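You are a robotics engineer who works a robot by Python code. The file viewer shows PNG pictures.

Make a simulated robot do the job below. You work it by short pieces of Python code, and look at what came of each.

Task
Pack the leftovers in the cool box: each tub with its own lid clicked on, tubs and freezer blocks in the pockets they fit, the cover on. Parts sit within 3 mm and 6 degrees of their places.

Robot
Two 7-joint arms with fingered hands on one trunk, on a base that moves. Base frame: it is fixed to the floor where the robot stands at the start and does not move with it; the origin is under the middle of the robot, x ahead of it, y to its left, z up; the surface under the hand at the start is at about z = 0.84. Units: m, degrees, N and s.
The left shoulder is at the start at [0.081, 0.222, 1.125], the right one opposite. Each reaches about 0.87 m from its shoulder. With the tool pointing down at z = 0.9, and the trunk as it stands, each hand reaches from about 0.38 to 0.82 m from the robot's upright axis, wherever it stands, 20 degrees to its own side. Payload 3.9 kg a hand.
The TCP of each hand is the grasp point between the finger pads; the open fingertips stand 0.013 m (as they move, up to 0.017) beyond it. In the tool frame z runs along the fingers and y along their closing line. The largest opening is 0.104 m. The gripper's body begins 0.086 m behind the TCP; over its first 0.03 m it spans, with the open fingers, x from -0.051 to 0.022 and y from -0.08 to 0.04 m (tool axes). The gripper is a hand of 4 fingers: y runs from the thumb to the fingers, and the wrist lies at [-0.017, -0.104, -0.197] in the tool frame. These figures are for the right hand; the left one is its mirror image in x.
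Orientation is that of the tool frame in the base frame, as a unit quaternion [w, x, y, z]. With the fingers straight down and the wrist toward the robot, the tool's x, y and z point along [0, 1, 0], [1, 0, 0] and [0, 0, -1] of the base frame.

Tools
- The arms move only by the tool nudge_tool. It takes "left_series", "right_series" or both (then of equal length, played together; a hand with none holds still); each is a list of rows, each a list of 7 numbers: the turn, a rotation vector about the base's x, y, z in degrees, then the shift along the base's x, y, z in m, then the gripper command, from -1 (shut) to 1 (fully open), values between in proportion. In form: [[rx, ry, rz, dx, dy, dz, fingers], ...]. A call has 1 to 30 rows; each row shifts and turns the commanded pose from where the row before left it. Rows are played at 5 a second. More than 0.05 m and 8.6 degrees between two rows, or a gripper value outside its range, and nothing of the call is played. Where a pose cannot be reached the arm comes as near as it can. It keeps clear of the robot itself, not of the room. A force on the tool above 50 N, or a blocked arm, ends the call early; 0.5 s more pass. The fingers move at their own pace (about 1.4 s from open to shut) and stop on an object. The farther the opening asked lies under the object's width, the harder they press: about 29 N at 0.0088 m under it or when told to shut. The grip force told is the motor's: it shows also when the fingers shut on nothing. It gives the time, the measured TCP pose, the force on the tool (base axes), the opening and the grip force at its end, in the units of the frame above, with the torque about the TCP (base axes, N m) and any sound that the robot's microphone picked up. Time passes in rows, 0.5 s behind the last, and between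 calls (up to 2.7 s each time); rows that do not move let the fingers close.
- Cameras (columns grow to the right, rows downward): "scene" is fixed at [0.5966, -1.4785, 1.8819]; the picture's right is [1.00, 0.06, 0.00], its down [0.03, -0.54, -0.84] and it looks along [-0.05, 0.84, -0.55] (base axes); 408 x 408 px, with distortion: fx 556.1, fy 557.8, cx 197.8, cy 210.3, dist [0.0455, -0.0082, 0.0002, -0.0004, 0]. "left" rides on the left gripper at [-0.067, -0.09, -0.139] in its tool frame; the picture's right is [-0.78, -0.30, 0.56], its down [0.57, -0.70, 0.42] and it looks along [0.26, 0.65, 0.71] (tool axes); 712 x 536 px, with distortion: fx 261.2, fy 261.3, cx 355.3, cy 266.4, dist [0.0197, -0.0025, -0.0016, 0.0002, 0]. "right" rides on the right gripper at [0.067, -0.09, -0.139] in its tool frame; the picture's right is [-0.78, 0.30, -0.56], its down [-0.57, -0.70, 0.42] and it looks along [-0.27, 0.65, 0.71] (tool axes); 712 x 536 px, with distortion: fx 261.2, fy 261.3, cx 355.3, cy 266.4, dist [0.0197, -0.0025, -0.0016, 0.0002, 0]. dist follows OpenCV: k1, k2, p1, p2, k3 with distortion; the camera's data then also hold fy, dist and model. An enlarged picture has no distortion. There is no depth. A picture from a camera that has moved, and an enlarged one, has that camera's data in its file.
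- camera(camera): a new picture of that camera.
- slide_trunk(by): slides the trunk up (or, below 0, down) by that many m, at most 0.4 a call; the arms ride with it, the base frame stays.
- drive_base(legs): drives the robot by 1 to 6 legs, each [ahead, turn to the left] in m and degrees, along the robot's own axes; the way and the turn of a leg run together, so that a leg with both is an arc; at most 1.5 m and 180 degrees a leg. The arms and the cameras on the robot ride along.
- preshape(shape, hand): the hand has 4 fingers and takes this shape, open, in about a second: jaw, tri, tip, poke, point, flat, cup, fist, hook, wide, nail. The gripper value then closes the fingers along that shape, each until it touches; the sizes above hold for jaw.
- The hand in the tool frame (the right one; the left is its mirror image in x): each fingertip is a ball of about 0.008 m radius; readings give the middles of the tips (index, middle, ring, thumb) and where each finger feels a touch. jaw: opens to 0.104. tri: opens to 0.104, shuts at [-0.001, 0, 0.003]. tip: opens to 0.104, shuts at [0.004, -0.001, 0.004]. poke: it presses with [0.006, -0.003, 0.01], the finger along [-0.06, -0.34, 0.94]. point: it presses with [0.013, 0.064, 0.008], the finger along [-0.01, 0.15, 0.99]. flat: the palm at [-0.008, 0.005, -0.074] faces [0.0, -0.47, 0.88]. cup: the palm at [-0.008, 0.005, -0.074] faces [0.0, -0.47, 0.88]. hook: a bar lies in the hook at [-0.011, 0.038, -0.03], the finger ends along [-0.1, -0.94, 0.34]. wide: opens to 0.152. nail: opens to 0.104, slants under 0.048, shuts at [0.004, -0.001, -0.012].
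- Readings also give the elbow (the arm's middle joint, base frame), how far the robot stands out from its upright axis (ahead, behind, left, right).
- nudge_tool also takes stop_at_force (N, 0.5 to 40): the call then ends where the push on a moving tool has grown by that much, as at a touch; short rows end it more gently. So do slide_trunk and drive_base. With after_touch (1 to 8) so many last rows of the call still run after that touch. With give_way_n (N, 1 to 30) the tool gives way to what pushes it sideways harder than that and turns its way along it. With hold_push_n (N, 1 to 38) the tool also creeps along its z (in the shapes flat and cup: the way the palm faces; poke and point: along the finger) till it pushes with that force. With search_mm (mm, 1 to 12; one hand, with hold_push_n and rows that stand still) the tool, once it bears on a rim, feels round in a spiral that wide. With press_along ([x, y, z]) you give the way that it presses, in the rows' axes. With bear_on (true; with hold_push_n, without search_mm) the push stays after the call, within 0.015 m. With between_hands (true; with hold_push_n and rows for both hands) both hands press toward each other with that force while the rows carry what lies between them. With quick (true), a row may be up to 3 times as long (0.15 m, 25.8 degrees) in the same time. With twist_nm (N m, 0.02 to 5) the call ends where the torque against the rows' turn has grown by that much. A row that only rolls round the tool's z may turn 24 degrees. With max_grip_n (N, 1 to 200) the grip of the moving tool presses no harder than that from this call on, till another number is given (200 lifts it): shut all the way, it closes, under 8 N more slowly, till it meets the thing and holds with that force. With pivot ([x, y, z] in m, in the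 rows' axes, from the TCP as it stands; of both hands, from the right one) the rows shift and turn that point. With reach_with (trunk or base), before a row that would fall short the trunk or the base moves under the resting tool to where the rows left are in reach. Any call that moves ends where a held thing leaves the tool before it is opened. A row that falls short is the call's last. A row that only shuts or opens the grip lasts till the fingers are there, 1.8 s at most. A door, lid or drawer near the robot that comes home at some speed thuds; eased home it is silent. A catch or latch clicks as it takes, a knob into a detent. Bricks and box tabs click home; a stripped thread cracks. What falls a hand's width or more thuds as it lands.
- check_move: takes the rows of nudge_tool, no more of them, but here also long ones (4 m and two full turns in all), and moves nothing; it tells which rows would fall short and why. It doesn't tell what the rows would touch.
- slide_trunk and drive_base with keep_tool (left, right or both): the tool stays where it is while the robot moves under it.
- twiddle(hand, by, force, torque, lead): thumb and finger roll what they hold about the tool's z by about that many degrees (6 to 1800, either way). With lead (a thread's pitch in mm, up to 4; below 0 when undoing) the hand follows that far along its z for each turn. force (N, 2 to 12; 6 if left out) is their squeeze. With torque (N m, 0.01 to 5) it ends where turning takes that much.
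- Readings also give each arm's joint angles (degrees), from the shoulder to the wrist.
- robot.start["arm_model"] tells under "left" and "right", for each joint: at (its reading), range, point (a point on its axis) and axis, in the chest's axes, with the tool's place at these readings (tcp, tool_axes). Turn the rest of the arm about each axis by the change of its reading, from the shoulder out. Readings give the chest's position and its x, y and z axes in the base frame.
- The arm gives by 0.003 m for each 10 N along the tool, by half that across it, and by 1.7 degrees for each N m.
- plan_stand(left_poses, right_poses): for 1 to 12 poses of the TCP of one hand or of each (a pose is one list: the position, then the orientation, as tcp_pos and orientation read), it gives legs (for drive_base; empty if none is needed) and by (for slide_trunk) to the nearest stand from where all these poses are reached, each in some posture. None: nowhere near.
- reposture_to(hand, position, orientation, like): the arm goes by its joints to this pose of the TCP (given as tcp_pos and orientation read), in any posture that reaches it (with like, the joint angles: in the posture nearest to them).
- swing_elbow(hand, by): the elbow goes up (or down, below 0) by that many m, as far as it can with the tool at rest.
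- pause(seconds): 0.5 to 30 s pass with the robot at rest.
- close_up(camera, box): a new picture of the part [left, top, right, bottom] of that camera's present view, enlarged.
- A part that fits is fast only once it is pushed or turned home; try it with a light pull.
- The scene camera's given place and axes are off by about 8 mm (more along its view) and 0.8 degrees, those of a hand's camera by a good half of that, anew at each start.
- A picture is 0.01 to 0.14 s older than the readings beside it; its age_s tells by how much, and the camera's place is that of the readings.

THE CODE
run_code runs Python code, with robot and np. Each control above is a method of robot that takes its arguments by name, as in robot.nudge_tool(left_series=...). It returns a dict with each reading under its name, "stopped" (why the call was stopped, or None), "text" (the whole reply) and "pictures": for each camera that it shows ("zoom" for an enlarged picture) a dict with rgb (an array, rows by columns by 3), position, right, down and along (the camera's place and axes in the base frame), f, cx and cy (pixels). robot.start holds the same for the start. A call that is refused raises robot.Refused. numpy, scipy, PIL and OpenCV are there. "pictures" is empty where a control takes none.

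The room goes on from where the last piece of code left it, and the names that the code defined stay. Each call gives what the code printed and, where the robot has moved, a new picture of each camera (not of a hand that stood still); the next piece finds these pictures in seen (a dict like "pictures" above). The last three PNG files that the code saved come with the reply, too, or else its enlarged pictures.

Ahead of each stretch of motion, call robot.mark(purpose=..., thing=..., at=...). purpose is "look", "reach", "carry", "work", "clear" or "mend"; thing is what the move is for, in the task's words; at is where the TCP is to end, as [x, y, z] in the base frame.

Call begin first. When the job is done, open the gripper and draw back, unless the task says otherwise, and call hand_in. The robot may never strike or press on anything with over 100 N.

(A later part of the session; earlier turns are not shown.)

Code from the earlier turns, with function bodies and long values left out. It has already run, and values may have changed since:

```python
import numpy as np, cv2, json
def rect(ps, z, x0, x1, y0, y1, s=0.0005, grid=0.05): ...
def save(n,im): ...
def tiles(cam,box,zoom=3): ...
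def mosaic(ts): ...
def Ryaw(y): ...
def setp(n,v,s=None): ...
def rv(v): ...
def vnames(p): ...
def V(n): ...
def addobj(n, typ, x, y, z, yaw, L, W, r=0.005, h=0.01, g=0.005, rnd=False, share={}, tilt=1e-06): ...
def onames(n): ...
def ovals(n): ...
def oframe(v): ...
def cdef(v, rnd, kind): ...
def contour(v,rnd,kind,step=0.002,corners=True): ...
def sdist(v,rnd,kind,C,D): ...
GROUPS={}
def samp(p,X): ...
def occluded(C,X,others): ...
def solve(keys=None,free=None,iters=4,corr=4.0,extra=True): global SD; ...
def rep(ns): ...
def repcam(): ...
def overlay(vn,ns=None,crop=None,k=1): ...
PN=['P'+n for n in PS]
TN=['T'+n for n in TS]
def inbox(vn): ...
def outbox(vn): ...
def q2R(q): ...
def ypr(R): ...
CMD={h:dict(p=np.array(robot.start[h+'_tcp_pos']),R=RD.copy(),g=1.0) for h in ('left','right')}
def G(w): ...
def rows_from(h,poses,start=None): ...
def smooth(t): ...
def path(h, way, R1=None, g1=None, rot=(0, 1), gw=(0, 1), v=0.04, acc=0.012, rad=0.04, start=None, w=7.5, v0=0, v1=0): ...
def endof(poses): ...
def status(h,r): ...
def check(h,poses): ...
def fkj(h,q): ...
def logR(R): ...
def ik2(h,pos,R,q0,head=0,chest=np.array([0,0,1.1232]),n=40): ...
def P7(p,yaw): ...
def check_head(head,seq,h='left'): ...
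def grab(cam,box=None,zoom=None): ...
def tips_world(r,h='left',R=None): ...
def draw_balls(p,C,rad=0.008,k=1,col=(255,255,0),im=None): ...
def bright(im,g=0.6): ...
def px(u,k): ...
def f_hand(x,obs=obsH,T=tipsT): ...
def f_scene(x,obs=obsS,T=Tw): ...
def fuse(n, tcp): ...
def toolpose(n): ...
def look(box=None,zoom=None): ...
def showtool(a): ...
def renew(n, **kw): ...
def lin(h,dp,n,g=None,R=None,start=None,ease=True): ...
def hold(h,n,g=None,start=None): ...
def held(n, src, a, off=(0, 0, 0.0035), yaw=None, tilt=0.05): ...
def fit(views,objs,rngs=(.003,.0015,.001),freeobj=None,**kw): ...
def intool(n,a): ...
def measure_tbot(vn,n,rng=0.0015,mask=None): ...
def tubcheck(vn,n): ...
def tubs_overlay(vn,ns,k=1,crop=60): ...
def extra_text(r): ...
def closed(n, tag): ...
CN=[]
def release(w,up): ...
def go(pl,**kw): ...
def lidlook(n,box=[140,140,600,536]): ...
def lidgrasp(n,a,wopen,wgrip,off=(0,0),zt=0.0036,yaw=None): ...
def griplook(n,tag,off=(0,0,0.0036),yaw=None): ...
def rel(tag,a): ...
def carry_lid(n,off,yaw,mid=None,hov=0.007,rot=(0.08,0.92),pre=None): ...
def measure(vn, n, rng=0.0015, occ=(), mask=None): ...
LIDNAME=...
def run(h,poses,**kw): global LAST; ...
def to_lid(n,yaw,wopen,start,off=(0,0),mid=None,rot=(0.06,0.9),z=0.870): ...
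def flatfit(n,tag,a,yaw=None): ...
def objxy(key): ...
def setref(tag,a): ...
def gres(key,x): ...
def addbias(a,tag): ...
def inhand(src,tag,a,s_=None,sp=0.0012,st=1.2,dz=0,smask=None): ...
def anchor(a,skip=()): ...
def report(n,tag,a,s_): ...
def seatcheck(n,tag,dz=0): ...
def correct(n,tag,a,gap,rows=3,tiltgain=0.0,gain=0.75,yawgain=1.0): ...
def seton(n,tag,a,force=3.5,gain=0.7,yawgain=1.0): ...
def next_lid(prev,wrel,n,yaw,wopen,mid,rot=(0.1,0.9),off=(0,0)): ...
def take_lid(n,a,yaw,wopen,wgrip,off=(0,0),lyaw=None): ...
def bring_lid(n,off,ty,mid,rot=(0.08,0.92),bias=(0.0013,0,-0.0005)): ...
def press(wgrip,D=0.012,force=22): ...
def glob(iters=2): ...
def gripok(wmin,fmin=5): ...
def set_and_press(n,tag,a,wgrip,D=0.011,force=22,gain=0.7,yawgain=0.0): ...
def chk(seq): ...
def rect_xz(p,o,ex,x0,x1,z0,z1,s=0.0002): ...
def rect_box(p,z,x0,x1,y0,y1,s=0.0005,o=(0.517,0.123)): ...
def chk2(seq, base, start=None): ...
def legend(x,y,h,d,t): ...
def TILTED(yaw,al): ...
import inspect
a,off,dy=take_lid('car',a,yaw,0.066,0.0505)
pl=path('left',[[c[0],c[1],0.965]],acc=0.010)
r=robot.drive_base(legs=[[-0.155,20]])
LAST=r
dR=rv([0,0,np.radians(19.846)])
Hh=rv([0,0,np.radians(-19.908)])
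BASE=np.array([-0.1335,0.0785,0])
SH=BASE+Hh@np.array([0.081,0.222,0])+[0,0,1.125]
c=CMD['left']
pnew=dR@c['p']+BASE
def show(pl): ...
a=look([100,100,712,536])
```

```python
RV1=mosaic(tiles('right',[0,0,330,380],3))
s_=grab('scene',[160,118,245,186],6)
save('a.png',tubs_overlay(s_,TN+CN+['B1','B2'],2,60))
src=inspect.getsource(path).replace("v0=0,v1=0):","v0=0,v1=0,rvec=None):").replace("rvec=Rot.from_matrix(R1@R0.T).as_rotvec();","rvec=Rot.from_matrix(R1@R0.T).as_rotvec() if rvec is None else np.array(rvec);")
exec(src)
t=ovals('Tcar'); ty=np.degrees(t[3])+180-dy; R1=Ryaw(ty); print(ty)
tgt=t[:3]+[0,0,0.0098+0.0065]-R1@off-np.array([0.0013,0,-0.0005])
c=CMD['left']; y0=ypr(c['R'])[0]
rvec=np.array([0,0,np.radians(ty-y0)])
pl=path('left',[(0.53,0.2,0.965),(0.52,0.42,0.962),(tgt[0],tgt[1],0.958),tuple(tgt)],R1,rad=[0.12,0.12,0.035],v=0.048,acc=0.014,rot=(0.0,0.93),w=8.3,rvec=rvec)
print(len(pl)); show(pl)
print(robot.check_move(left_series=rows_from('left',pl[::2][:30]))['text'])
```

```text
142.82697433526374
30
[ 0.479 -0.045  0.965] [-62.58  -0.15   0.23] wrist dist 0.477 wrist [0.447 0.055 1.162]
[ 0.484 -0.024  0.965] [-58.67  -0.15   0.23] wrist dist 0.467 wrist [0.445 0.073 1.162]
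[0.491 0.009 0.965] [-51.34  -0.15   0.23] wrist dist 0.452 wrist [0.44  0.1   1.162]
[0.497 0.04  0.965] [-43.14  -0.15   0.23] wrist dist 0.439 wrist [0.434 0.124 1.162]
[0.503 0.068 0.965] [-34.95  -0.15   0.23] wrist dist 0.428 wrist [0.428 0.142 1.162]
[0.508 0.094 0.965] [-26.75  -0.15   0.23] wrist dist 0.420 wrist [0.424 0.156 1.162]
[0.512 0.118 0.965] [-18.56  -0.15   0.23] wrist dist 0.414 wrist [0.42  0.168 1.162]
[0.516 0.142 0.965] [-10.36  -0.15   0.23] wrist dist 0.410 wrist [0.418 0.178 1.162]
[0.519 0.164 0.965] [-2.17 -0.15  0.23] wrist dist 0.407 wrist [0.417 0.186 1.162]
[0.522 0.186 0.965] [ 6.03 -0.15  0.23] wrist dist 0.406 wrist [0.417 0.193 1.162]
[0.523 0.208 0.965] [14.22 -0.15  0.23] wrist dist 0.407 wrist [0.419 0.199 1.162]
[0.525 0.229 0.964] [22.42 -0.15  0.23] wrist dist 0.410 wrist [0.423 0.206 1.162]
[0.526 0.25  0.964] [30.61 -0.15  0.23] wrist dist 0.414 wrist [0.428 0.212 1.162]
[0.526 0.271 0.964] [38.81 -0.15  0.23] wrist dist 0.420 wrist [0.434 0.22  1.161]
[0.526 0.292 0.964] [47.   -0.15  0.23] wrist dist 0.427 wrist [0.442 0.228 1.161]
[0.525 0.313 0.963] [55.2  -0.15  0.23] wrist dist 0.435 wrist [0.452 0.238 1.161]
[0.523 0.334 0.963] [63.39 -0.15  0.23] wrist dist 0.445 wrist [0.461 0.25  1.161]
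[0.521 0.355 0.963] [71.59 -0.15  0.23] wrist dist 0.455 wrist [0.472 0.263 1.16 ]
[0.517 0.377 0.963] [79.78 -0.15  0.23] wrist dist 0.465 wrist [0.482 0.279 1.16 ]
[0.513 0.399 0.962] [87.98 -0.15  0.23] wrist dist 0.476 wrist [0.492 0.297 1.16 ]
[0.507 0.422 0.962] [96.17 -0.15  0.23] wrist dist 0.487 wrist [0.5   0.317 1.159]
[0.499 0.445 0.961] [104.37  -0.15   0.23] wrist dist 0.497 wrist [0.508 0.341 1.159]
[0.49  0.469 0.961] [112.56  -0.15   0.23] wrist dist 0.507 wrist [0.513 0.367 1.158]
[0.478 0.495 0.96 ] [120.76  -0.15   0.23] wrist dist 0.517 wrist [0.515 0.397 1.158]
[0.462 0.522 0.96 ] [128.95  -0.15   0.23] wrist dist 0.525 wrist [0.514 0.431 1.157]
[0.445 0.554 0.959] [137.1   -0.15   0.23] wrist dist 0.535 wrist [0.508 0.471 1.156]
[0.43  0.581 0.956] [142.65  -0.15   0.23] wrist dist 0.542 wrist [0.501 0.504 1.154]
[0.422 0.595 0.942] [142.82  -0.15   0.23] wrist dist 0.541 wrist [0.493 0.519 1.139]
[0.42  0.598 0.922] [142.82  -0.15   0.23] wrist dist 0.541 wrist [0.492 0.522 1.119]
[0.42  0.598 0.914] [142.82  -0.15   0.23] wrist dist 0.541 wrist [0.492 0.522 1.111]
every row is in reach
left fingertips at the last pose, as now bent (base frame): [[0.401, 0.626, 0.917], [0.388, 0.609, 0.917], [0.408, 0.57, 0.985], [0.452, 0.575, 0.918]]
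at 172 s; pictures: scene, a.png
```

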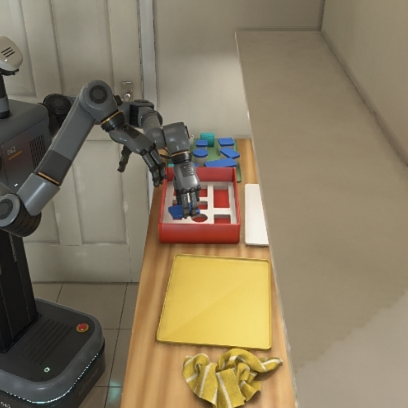

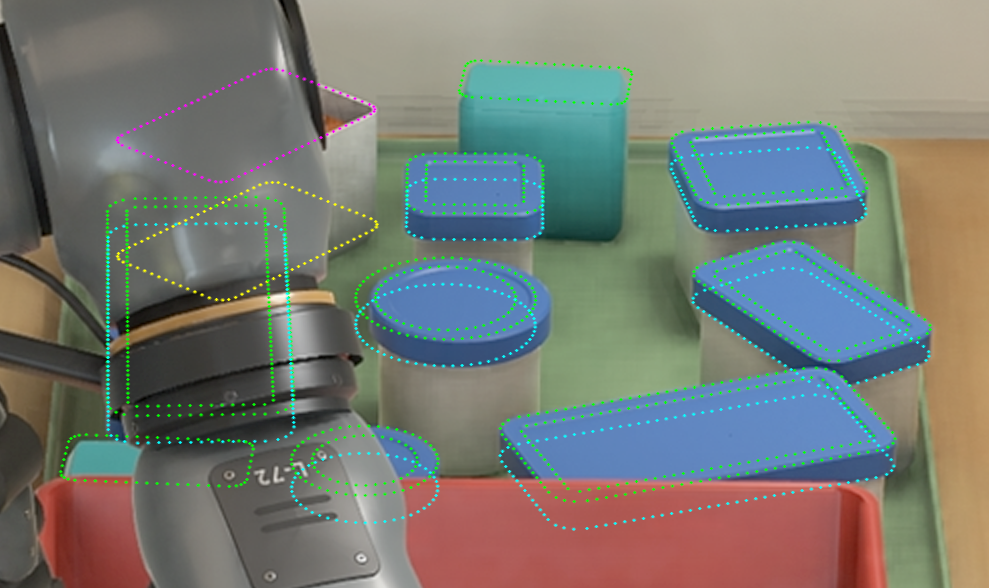

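```python
robot.mark(purpose='carry',thing=LIDNAME['car'],at=[0.4216,0.5978,0.899])
r=go(pl)
renew('Cgrav',x=0.5025,y=0.466)
a=look([200,100,712,536]); s_=grab('scene',[160,118,245,186],6); anchor(a,['Tcar','Cgrav']); inhand('Dcar','Hcar1',a,s_); report('car','Hcar1',a,s_)
```

```text
t 178.8   
   pos [0.422  0.5967 0.9136] ypr [ 1.4298e+02 -1.0000e-01  5.0000e-02] read-cmd [ 2.1 -1.4 -0.3] F [0.4, -0.8, -0.8] mean None T [0.0, 0.02, -0.01] open 0.0532 grip 8.7
   q [36.4, 104.1, -54.8, 86.2, 91.8, -106.6, 156.1] elbow [0.1519, 0.5109, 1.1861] touch [[-0.0106, 0.0283, 0.0035], [0.0105, 0.0285, 0.0036], None, [-0.0001, -0.0315, 0.0039]]
tool by vision [0.4231 0.5983 0.9148] [ 1.4309e+02 -5.0000e-02  1.3000e-01] minus cmd [3.2 0.1 1. ] [-0.02  0.14  0.27]
   anchors {'Coli.t': 15, 'Coli.b': 16, 'Coli.g': 44, 'Cdump.t': 16, 'Cdump.b': 33, 'Cdump.g': 81}
hand only: Hcar1 in tool [-0.23 -1.41  2.99] rot vs tool (base axes) [ 0.26  1.16 -0.94] sd [0.43, 0.18, 0.74, 0.39, 0.67, 0.53]
Hcar1    x0.4245 y0.5977 z0.9121 yaw 142.06 L87.9 W58.8 r9.3 h9.7 g6.5 tilt 0.8 0.8 L93:88/0.05
Hcar1 in tool [-0.39 -1.53  2.77] rot vs tool (base axes) [ 0.85  0.94 -1.03] sd [0.43, 0.18, 0.72, 0.4, 0.67, 0.54]
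tub - lid [ -2.87   0.16 -18.72] yaw -0.34
at 179 s; pictures: scene, left, a.png, b.png
```

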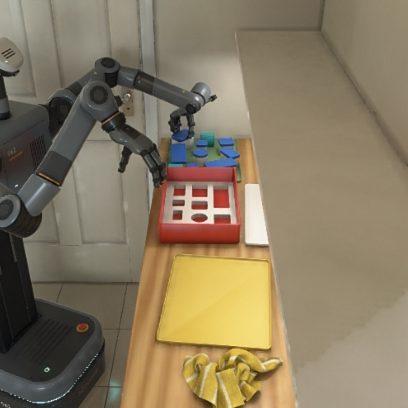

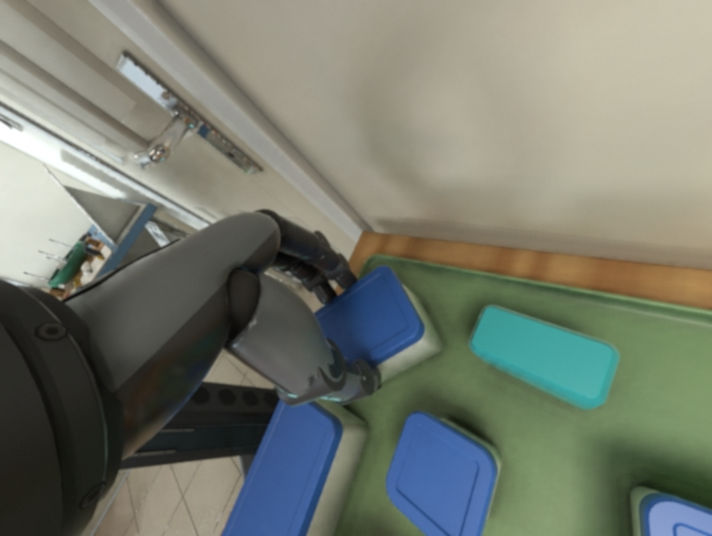

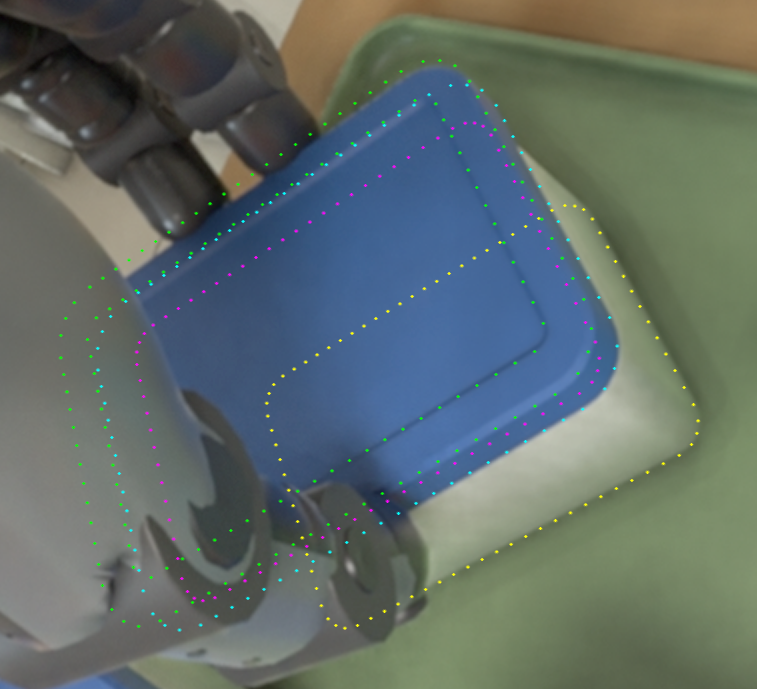

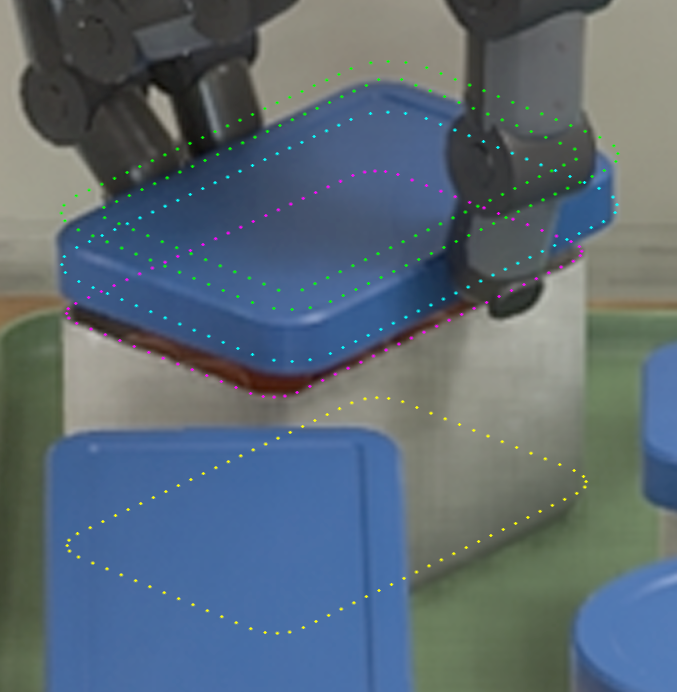

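```python
for k in [k for k in GROUPS if k[1]=='Hcar1']: GROUPS.pop(k)
v=ovals('Hcar1')
setp('Hcar1.z',v[2]-0.003,0.003); setp('Hcar1.tx',0,0.06); setp('Hcar1.ty',0,0.06); setp('Hcar1.x',v[0]-0.0005,0.004); setp('Hcar1.y',v[1],0.004)
fit([a,s_],['Hcar1'],rngs=(.003,.002,.0012,.001)); rep(['Hcar1']); intool('Hcar1',a); report('car','Hcar1',a,s_)
```

```text
Hcar1    x0.4236 y0.5975 z0.9087 yaw 143.11 L87.9 W58.8 r9.3 h9.7 g6.5 tilt 0.2 -1.3 L93:154/0.11 S94:36/0.27
Hcar1 in tool [ 0.36 -0.9   6.07] rot vs tool (base axes) [ 0.24 -1.19  0.03] sd [0.25, 0.18, 0.41, 0.29, 0.5, 0.3]
tub - lid [ -1.93   0.36 -15.38] yaw -1.39
at 179 s; pictures: a.png, b.png
```

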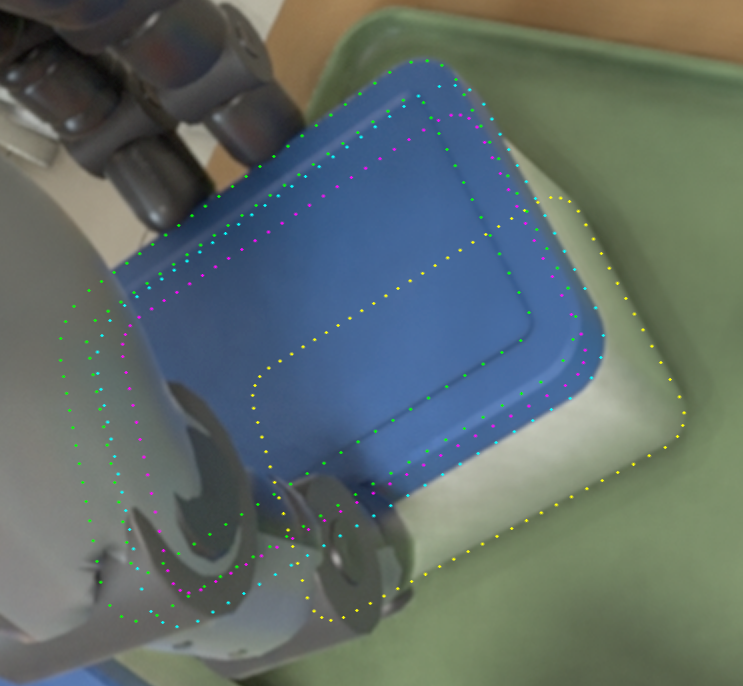

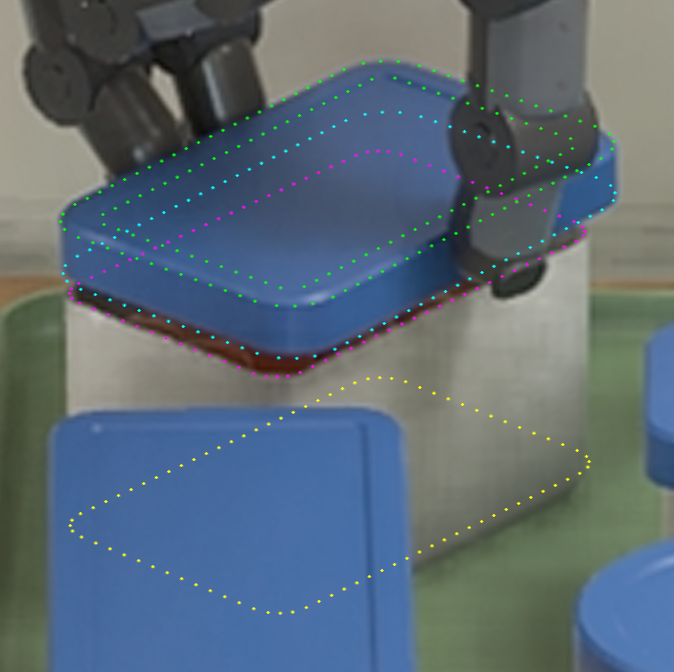

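```python
rep(['Tcar','B2','B1','Coli','Cdump'])
fit([a,s_],['B2'],rngs=(.004,.002,.001)); rep(['B2'])
fit([s_],['Cgrav','Coli','Cdump','Cpeas'],rngs=(.003,.0015,.001)); rep(['Cgrav','Coli','Cdump','Cpeas'])
im=tubs_overlay(a,['Tcar','Hcar1','B2','Coli','Cdump'],1,30); save('a.png',im)
im=tubs_overlay(s_,['Tcar','Hcar1','B2','Coli','Cdump','Cgrav','Cpeas','Csaus','Ccrk','Cberr','B1'],2,30)
save('b.png',im)
```

```text
Tcar     x0.4216 y0.5978 z0.8934 yaw -38.28 L82.4 W53.4 r6.4 h44.0 g5.0  L56:24/0.08 L58:35/0.01 L73:82/0.10 L75:68/0.03 L77:76/0.08
B2       x0.5230 y0.6290 z0.8980 yaw  87.00 L58.0 W30.0 r5.0 h54.0 g5.0  
B1       x0.4145 y0.3444 z0.8980 yaw  89.00 L58.0 W30.0 r5.0 h54.0 g5.0  
Coli     x0.5025 y0.5518 z0.8960 yaw   2.74 L45.9 W45.8 r9.3 h9.7 g6.5  L69:34/0.34 L73:6/0.35 L75:4/0.39 L77:4/0.45 L93:75/0.19
Cdump    x0.4174 y0.4568 z0.8960 yaw   5.68 L155.8 W59.0 r9.3 h9.7 g6.5  L93:130/0.18
B2       x0.5225 y0.6280 z0.8976 yaw  88.41 L58.0 W30.0 r5.0 h54.0 g5.0  L93:35/0.01 S94:17/0.32
Cgrav    x0.5023 y0.4667 z0.8953 yaw  30.02 L58.7 W58.7 r9.3 h9.7 g6.5  S94:56/0.09
Coli     x0.5020 y0.5516 z0.8958 yaw   3.41 L45.9 W45.8 r9.3 h9.7 g6.5  L73:6/0.02 L75:4/0.06 L77:4/0.09 L93:75/0.50 S94:16/0.21
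Cdump    x0.4173 y0.4571 z0.8958 yaw   5.84 L155.8 W59.0 r9.3 h9.7 g6.5  L93:130/0.21 S94:107/0.25
Cpeas    x0.6005 y0.5726 z0.8961 yaw  13.32 L58.9 W58.8 r9.3 h9.7 g6.5  S94:84/0.11
at 179 s; pictures: a.png, b.png
```

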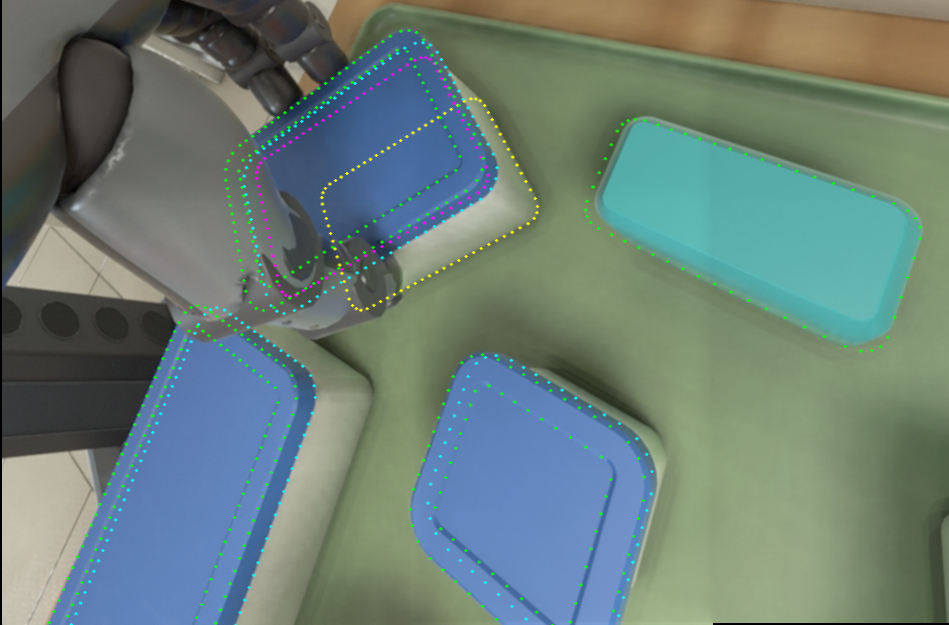

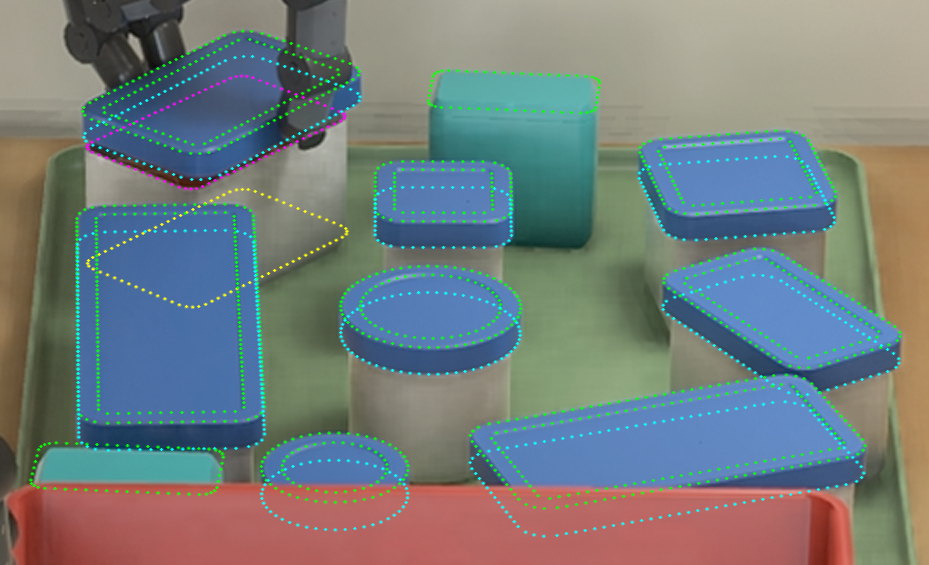

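```python
fit([a,s_],['Hcar1','Coli','Cdump'],freeobj=['Hcar1'],rngs=(.0012,.001)); rep(['Hcar1']); intool('Hcar1',a); showtool(a); report('car','Hcar1',a,s_)
setref('Hcar1',a)
seton('car','Hcar1',a,gain=0.8,yawgain=0.7)
a=look([200,100,712,536]); s_=grab('scene',[160,118,245,186],6); anchor(a,['Tcar']); inhand('Dcar','Hcar1s',a,s_); report('car','Hcar1s',a,s_)
```

```text
Hcar1    x0.4234 y0.5974 z0.9085 yaw 143.04 L87.9 W58.8 r9.3 h9.7 g6.5 tilt 0.2 -1.9 L93:156/0.10 S94:31/0.23
Hcar1 in tool [ 0.32 -0.99  6.05] rot vs tool (base axes) [ 0.15 -1.7  -0.03] sd [0.25, 0.15, 0.45, 0.3, 0.53, 0.3]
tool by vision [0.4227 0.5982 0.9146] [143.06  -0.2    0.17] minus cmd [2.9 0.1 0.7] [0.07 0.02 0.24]
tub - lid [ -1.73   0.44 -15.17] yaw -1.31
correction mm [-1.37  0.36 -0.8 ] deg [ 0.    0.   -0.92]
t 181.6   
   pos [0.42   0.5975 0.9019] ypr [142.21  -0.16   0.2 ] read-cmd [ 1.5 -1.   1.3] F [0.6, 0.9, 0.0] mean None T [0.0, 0.01, -0.01] open 0.0536 grip 10.0
   q [35.3, 103.6, -55.3, 86.6, 91.3, -104.8, 156.1] elbow [0.1509, 0.5132, 1.1865] touch [[-0.0108, 0.0278, 0.0046], [0.0115, 0.0276, 0.0051], None, [-0.0006, -0.0315, 0.003]]
tool by vision [0.4216 0.5981 0.901 ] [ 1.4219e+02 -1.1000e-01  1.7000e-01] minus cmd [ 3.1 -0.4  0.4] [0.   0.07 0.29]
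   anchors {'Coli.t': 13, 'Coli.b': 13, 'Coli.g': 34, 'Cdump.t': 18, 'Cdump.b': 27, 'Cdump.g': 45}
hand only: Hcar1s in tool [ 0.34 -0.95  5.69] rot vs tool (base axes) [ 0.28 -1.1   0.04] sd [0.37, 0.15, 0.66, 0.31, 0.51, 0.41]
Hcar1s   x0.4225 y0.5972 z0.8958 yaw 142.03 L87.9 W58.8 r9.3 h9.7 g6.5 tilt 0.6 -1.8 L95:154/0.06 S96:39/0.46
Hcar1s in tool [ 0.21 -1.18  5.29] rot vs tool (base axes) [ 0.58 -1.56 -0.16] sd [0.14, 0.09, 0.23, 0.22, 0.27, 0.28]
tub - lid [-0.81  0.64 -2.39] yaw -0.31
at 182 s; pictures: scene, left, a.png, b.png
```

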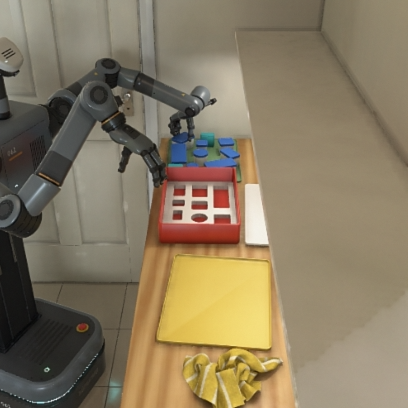

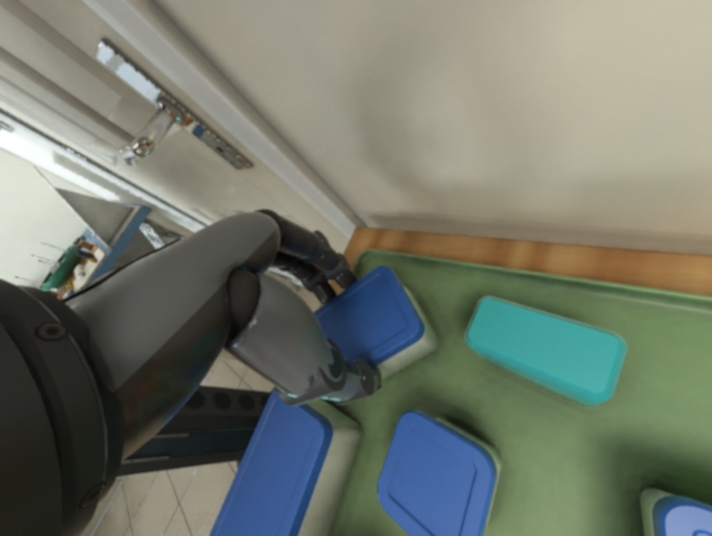

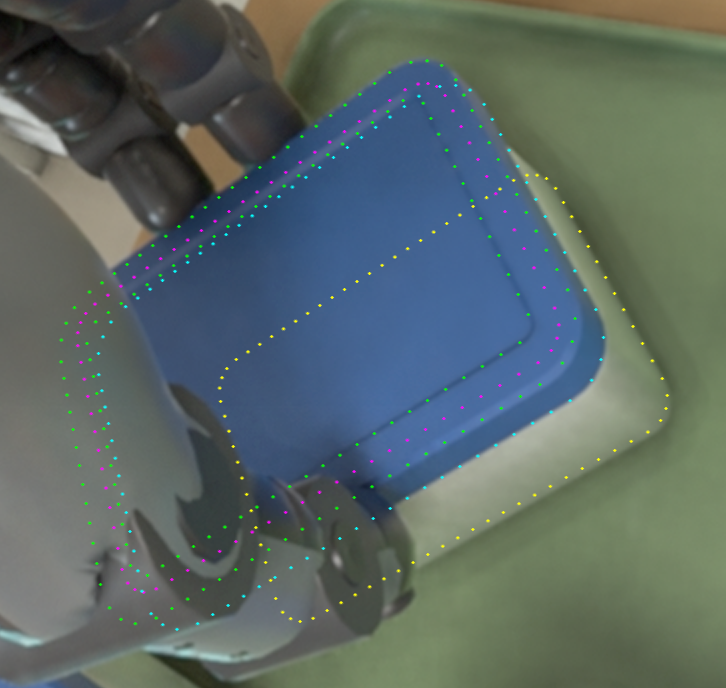

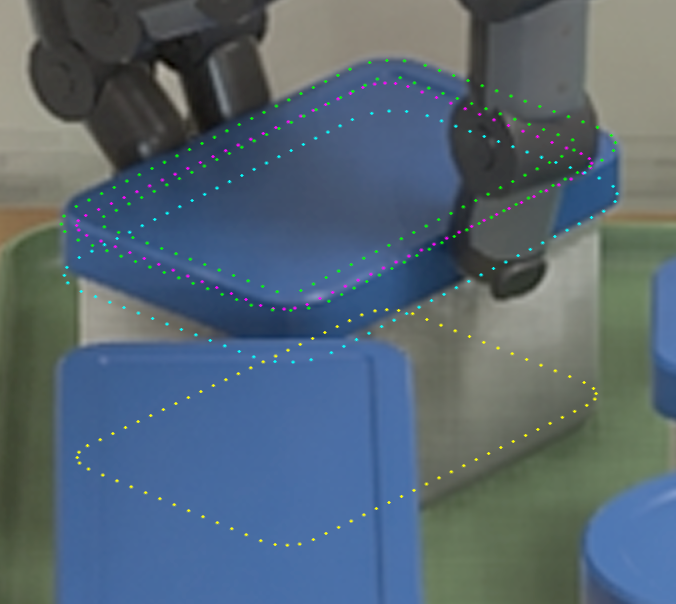

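```python
robot.mark(purpose='work',thing=LIDNAME['car'],at=[0.4216,0.5978,0.897])
r=press(0.0445,D=0.014,force=26)
a=look([200,100,712,536]); s_=grab('scene',[160,118,245,186],6); anchor(a,['Tcar']); inhand('Dcar','Hcar1p',a,s_,dz=-0.002); report('car','Hcar1p',a,s_)
```

```text
t 183.7   HEARD snap
   pos [0.4208 0.5988 0.896 ] ypr [ 1.4221e+02 -6.2000e-01  5.0000e-02] read-cmd [2.3 0.3 9.4] F [0.7, 0.3, 16.6] mean None T [0.0, 0.02, -0.01] open 0.0507 grip 21.2
   q [34.8, 103.2, -55.4, 86.4, 90.8, -104.0, 156.4] elbow [0.1504, 0.5113, 1.1828] touch [[-0.0101, 0.0286, 0.004], [0.0118, 0.0286, 0.0032], None, [0.0002, -0.0316, 0.0032]]
tool by vision [0.4212 0.5985 0.8972] [142.32  -0.54   0.21] minus cmd [ 2.7  0.  10.6] [ 0.31 -0.22  0.42]
   anchors {'Coli.t': 9, 'Coli.b': 10, 'Coli.g': 33, 'Cdump.t': 18, 'Cdump.b': 23, 'Cdump.g': 48}
hand only: Hcar1p in tool [ 0.5  -0.89  3.33] rot vs tool (base axes) [ 0.23 -0.63 -0.52] sd [0.36, 0.14, 0.65, 0.29, 0.5, 0.4]
Hcar1p   x0.4218 y0.5976 z0.8942 yaw 141.62 L87.9 W58.8 r9.3 h9.7 g6.5 tilt 0.8 -1.6 L97:142/0.06 S98:30/0.54
Hcar1p in tool [ 0.38 -1.1   2.98] rot vs tool (base axes) [ 0.49 -1.11 -0.7 ] sd [0.16, 0.1, 0.27, 0.24, 0.31, 0.29]
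tub - lid [-0.19  0.25 -0.85] yaw 0.1
at 184 s; pictures: scene, left, a.png, b.png
```

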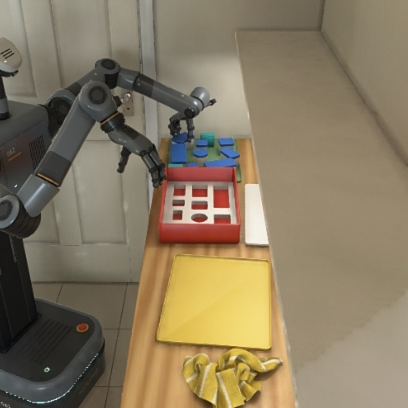

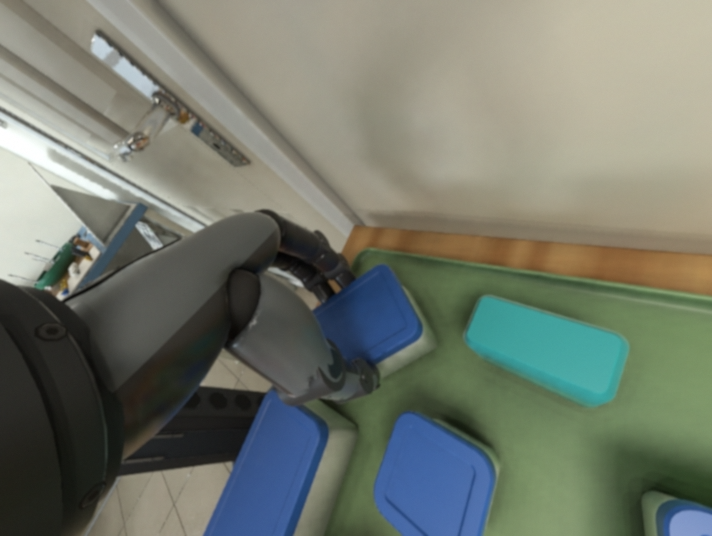

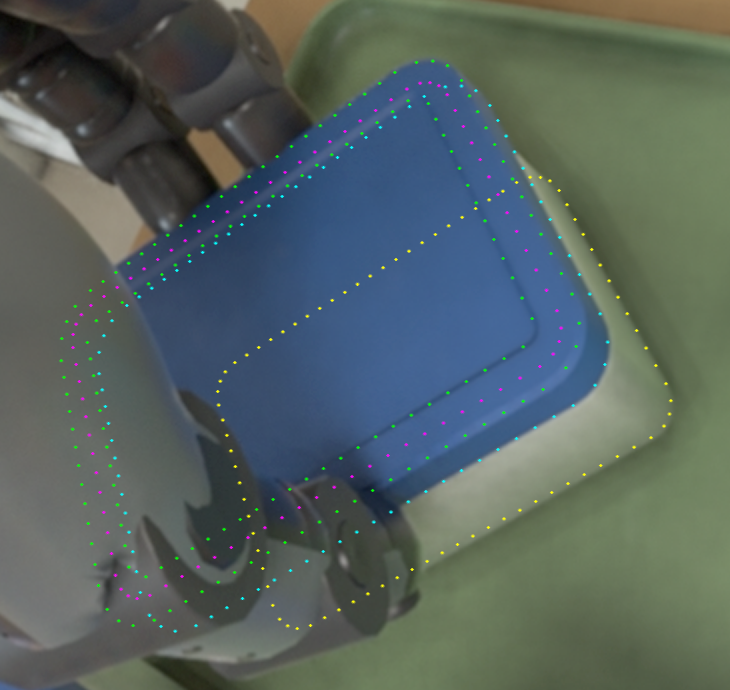

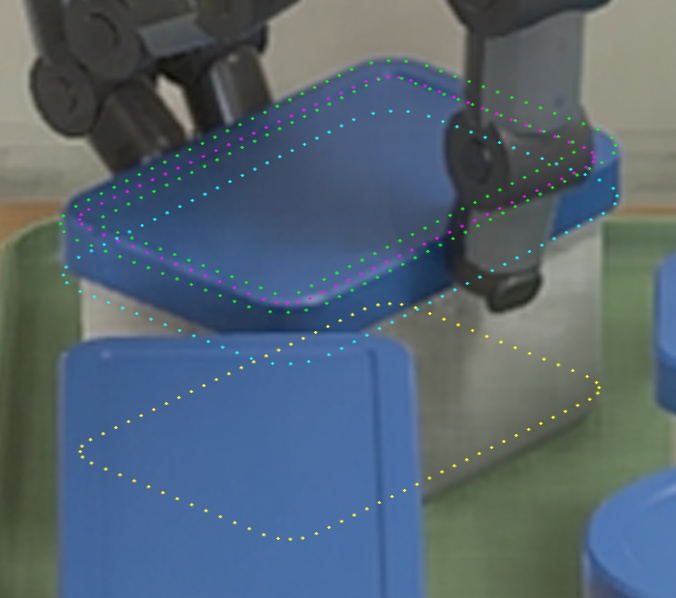

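```python
closed('car','Hcar1p'); setp('Ccar.z',0.896,.002); setp('Ccar.x',0.4216,.01); setp('Ccar.y',0.5978,.01)
```

```text
at 184 s; pictures: none, as the robot has not moved
```

```python
def blockview(vs,n,z=0.898,half=0.045,s=0.0002):
    v=ovals(n); out=[]
    for vn in vs:
        im=rect(V(vn),z,v[0]-half,v[0]+half,v[1]-half,v[1]+half,s=s,grid=0)
        for (L,W,col) in ((v[6],v[7],(255,0,0)),(v[6]-0.008,v[7]-0.008,(255,255,0))):
            vv=np.array(v); vv[6]=L; vv[7]=W; vv[8]=0.002
            X=contour(vv,False,'top',0.002)[0]
            for x in X: cv2.circle(im,(int((v[1]+half-x[1])/s),int((v[0]+half-x[0])/s)),1,col,-1)
        cv2.putText(im,vn,(5,15),0,0.5,(255,255,255),1); out.append(im)
    return np.hstack(out)
save('a.png',blockview(['L93','L97','S98'],'B2'))
save('b.png',blockview(['L44','L63'],'B2'))
```

```text
at 184 s; pictures: a.png, b.png
```

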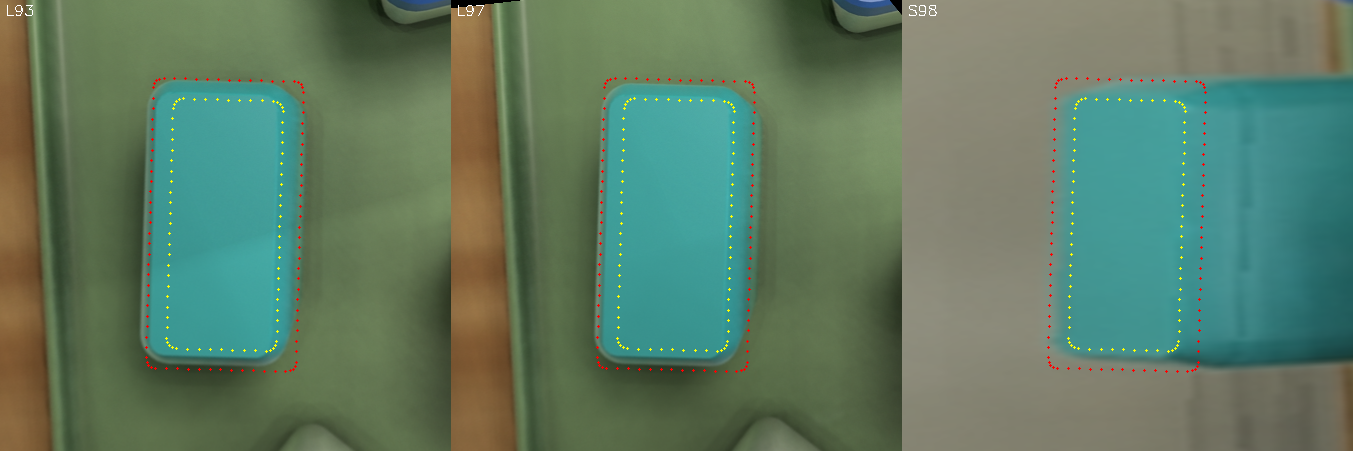

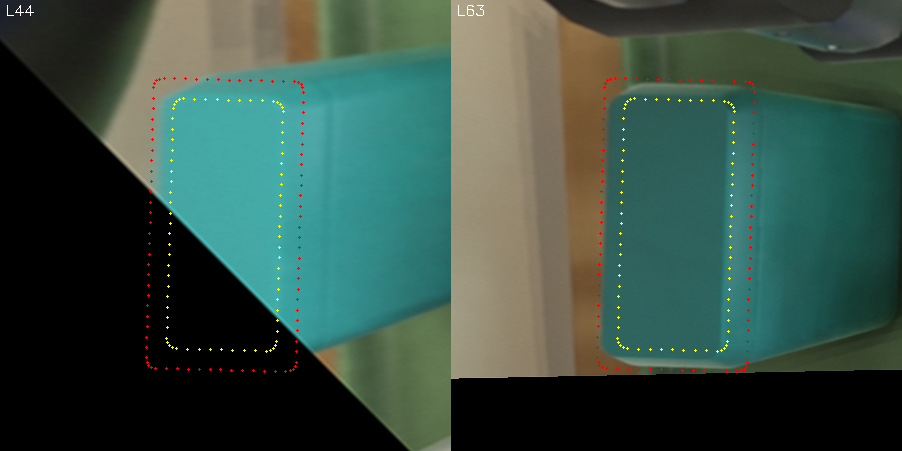

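```python
for k in [k for k in GROUPS if k[1]=='B2']: GROUPS.pop(k)
setp('B2.x',0.5221,.01); setp('B2.y',0.6298,.01); setp('B2.z',0.898,.001)
rep(PN)
robot.mark(purpose='clear',thing=LIDNAME['car'],at=[0.42,0.598,0.93])
pl=release(0.066,0.0105)
st=endof(pl); c=st['p']
r=go(pl+lin('left',[0,0,0.004],1,start=st))
```

```text
Pdump    x0.5900 y0.1975 z0.8593 yaw   2.75 L152.6 W55.5 r6.1 h10.0 g5.0  L34:144/0.06 L36:141/0.08 L38:139/0.07 L40:139/0.07 L73:9/0.10
Pcrk     x0.5981 y0.0277 z0.8593 yaw   2.75 L112.5 W55.6 r6.1 h10.0 g5.0  L34:80/0.16 L36:70/0.14 L38:66/0.21 L40:62/0.14 L91:107/0.10
Pcar     x0.5123 y0.2309 z0.8593 yaw   2.75 L84.7 W55.6 r6.1 h10.0 g5.0  L38:69/0.02 L40:69/0.02 L73:38/0.01 L75:21/0.01 L77:12/0.06
Psaus    x0.4392 y0.2304 z0.8593 yaw   2.75 L77.7 W42.7 r6.1 h10.0 g5.0  L38:39/0.03 L40:35/0.04 L73:34/0.09 L75:23/0.09 L77:18/0.16
Ppeas    x0.5169 y0.1359 z0.8593 yaw   2.75 L55.5 W55.6 r6.1 h10.0 g5.0  L32:82/0.07 L34:78/0.07 L36:68/0.05 L38:64/0.05 L40:60/0.05
Poli     x0.4433 y0.1454 z0.8593 yaw   2.75 L42.7 W42.7 r6.1 h10.0 g5.0  L24:72/0.02 L26:65/0.02 L28:53/0.02 L32:15/0.09 L34:11/0.09
Pgrav    x0.5206 y0.0570 z0.8593 yaw   0.00 L55.4 W55.4 r6.1 h10.0 g5.0  R0:86/0.04 L1:5/0.08 L10:87/0.02 L32:5/0.30 L91:76/0.10
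Pberr    x0.5241 y-0.0148 z0.8593 yaw   0.00 L42.5 W42.5 r6.1 h10.0 g5.0  L0:22/0.07 R0:66/0.01 L1:38/0.03 L10:44/0.03 L91:37/0.10
Pb1      x0.4471 y0.0695 z0.8593 yaw   2.75 L60.7 W32.5 r6.1 h10.0 g5.0  S0:80/0.15 L0:32/0.04 R0:17/0.03 L91:39/0.09
Pb2      x0.4509 y-0.0124 z0.8593 yaw   2.75 L60.7 W32.8 r6.1 h10.0 g5.0  R0:80/0.00 L91:67/0.01
t 185.6   
   pos [0.4201 0.5982 0.9018] ypr [142.21  -0.16   0.2 ] read-cmd [ 1.6 -0.3  0.2] F [-0.3, -0.1, -0.7] mean None T [0.02, -0.01, 0.05] open 0.0661 grip 0.1
   q [35.1, 103.8, -55.0, 86.7, 91.4, -104.8, 156.1] elbow [0.1484, 0.5104, 1.1875] touch None
at 186 s; pictures: scene, left
```

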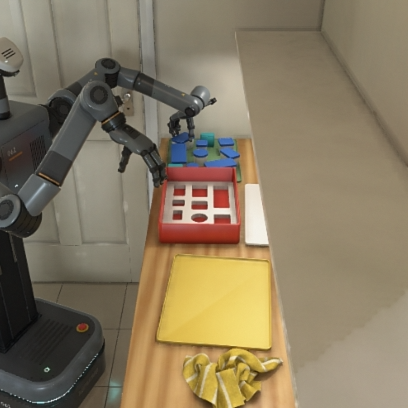

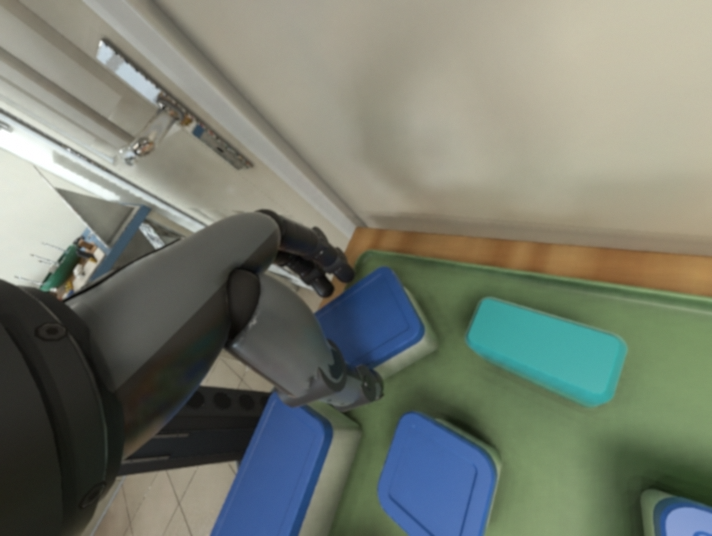

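```python
BIAS=np.array([0.0027,-0.0002,0.0005])
c=CMD['left']['p']; v=ovals('B2'); R1=TILTED(88.4-0.25,-3)
tgt=np.array([v[0],v[1],0.894])-BIAS
tgt[:2]-=(R1@np.array([0,0,0.0037]))[:2]
pl=path('left',[(c[0],c[1],0.932),(tgt[0],tgt[1],0.932),tuple(tgt+[0,0,0.012])],R1,G(0.044),rot=(0.15,0.85),gw=(0.25,0.7),rad=[0.022,0.02],v=0.04,acc=0.012)
show(pl)
robot.mark(purpose='reach',thing='freezer block',at=[v[0],v[1],0.894])
r=go(pl)
a=look([200,100,712,536]); anchor(a,['Cgrav']); 
p,R=toolpose(a); print('block in tool',((ovals('B2')[:3]-p)@R*1000).round(1))
save('a.png',blockview([a],'B2'))
```

```text
[0.418 0.598 0.908] [141.91  -0.15   0.23] wrist dist 0.539 wrist [0.489 0.521 1.105]
[0.421 0.599 0.923] [141.88  -0.15   0.23] wrist dist 0.541 wrist [0.492 0.522 1.121]
[0.433 0.603 0.931] [ 1.3629e+02 -2.0000e-02  4.9000e-01] wrist dist 0.543 wrist [0.495 0.52  1.129]
[0.446 0.607 0.932] [1.2915e+02 1.2000e-01 8.5000e-01] wrist dist 0.544 wrist [0.497 0.518 1.131]
[0.457 0.611 0.932] [122.     0.21   1.22] wrist dist 0.543 wrist [0.496 0.517 1.131]
[0.468 0.614 0.932] [114.86   0.25   1.6 ] wrist dist 0.542 wrist [0.494 0.518 1.132]
[0.478 0.617 0.932] [107.71   0.25   1.99] wrist dist 0.541 wrist [0.492 0.52  1.133]
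[0.489 0.621 0.932] [100.56   0.2    2.37] wrist dist 0.542 wrist [0.491 0.524 1.133]
[0.503 0.625 0.932] [93.41  0.1   2.74] wrist dist 0.545 wrist [0.492 0.53  1.134]
[0.516 0.629 0.926] [88.15 -0.    3.  ] wrist dist 0.552 wrist [0.496 0.536 1.128]
[0.519 0.63  0.912] [88.15 -0.    3.  ] wrist dist 0.556 wrist [0.499 0.537 1.114]
[0.519 0.63  0.906] [88.15 -0.    3.  ] wrist dist 0.556 wrist [0.499 0.537 1.108]
t 188.4   
   pos [0.5208 0.6292 0.9054] ypr [88.17  0.18  3.1 ] read-cmd [ 1.4 -1.  -0.1] F [0.1, -0.8, -0.1] mean None T [0.04, -0.01, 0.0] open 0.0428 grip 0.1
   q [35.4, 101.3, -56.6, 80.7, 72.1, -78.3, 106.5] elbow [0.1585, 0.5077, 1.1793] touch None
tool by vision [0.522  0.6294 0.9061] [88.04  0.46  3.02] minus cmd [ 2.6 -0.7  0.6] [-0.01  0.46 -0.14]
   anchors {'Csaus.g': 9, 'Coli.t': 8, 'Coli.b': 14, 'Coli.g': 41, 'Cpeas.t': 39, 'Cpeas.g': 74, 'Ccar.t': 48, 'Ccar.b': 33, 'Ccar.g': 34, 'Csaus.b': 4}
block in tool [-0.2  0.8  8.5]
at 188 s; pictures: scene, left, a.png
```

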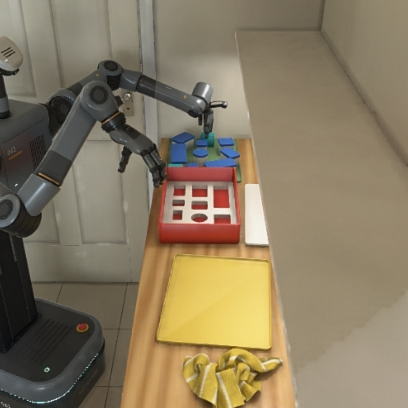

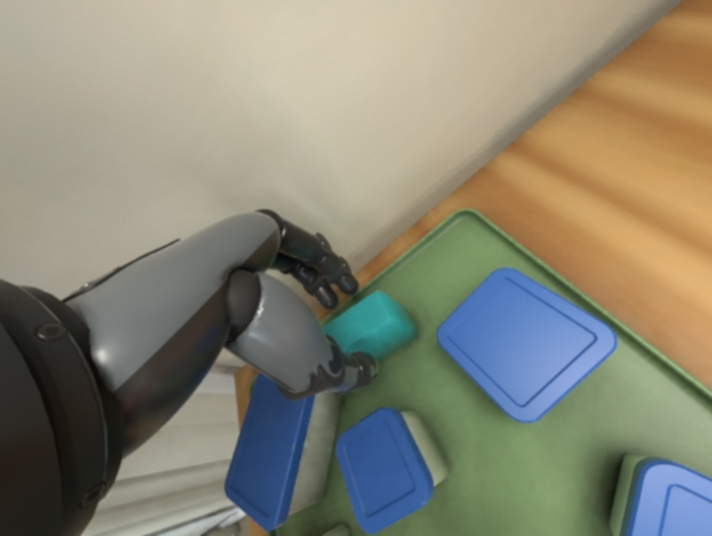

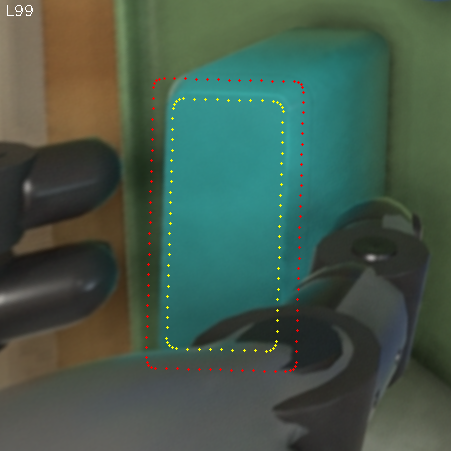

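```python
pl=lin('left',[0,0.0004,-0.012],3); pl+=hold('left',1,start=endof(pl)); pl+=hold('left',3,G(0.020),start=endof(pl))
r=go(pl); gripok(0.02)
b=look([200,100,712,536]); anchor(b,['Cgrav']); s_=grab('scene',[160,118,245,186],6)
p,R=toolpose(b); print('block in tool',((ovals('B2')[:3]-p)@R*1000).round(1), LAST['left_fingertips'])
save('a.png',blockview([b,s_],'B2'))
```

```text
t 191.1   
   pos [0.5222 0.6293 0.8936] ypr [88.17  0.18  3.1 ] read-cmd [ 2.8 -1.3  0.1] F [-0.7, 0.4, -1.0] mean [-0.11, 0.13, 0.29] T [0.0, 0.0, 0.03] open 0.0237 grip 14.8
   q [34.6, 100.3, -57.0, 80.2, 71.5, -77.1, 107.2] elbow [0.1602, 0.5117, 1.1703] touch [[-0.0086, 0.015, 0.0035], [0.0107, 0.015, 0.0043], None, [-0.0002, -0.0148, 0.0025]]
grip ok
tool by vision [0.5225 0.6301 0.8936] [88.08  0.33  3.04] minus cmd [ 3.1 -0.5  0.1] [-0.03  0.33 -0.09]
   anchors {'Csaus.g': 5, 'Coli.b': 16, 'Coli.g': 44, 'Cpeas.t': 63, 'Cpeas.g': 78, 'Ccar.t': 50, 'Ccar.b': 33, 'Ccar.g': 57, 'Csaus.b': 11, 'Coli.t': 4}
block in tool [ 0.4 -0.5 -3.9] [[-0.0093, 0.02, 0.004], [0.0119, 0.0201, 0.0041], [0.0307, -0.0062, -0.0636], [0.0004, -0.0199, 0.0018]]
at 191 s; pictures: scene, left, a.png
```

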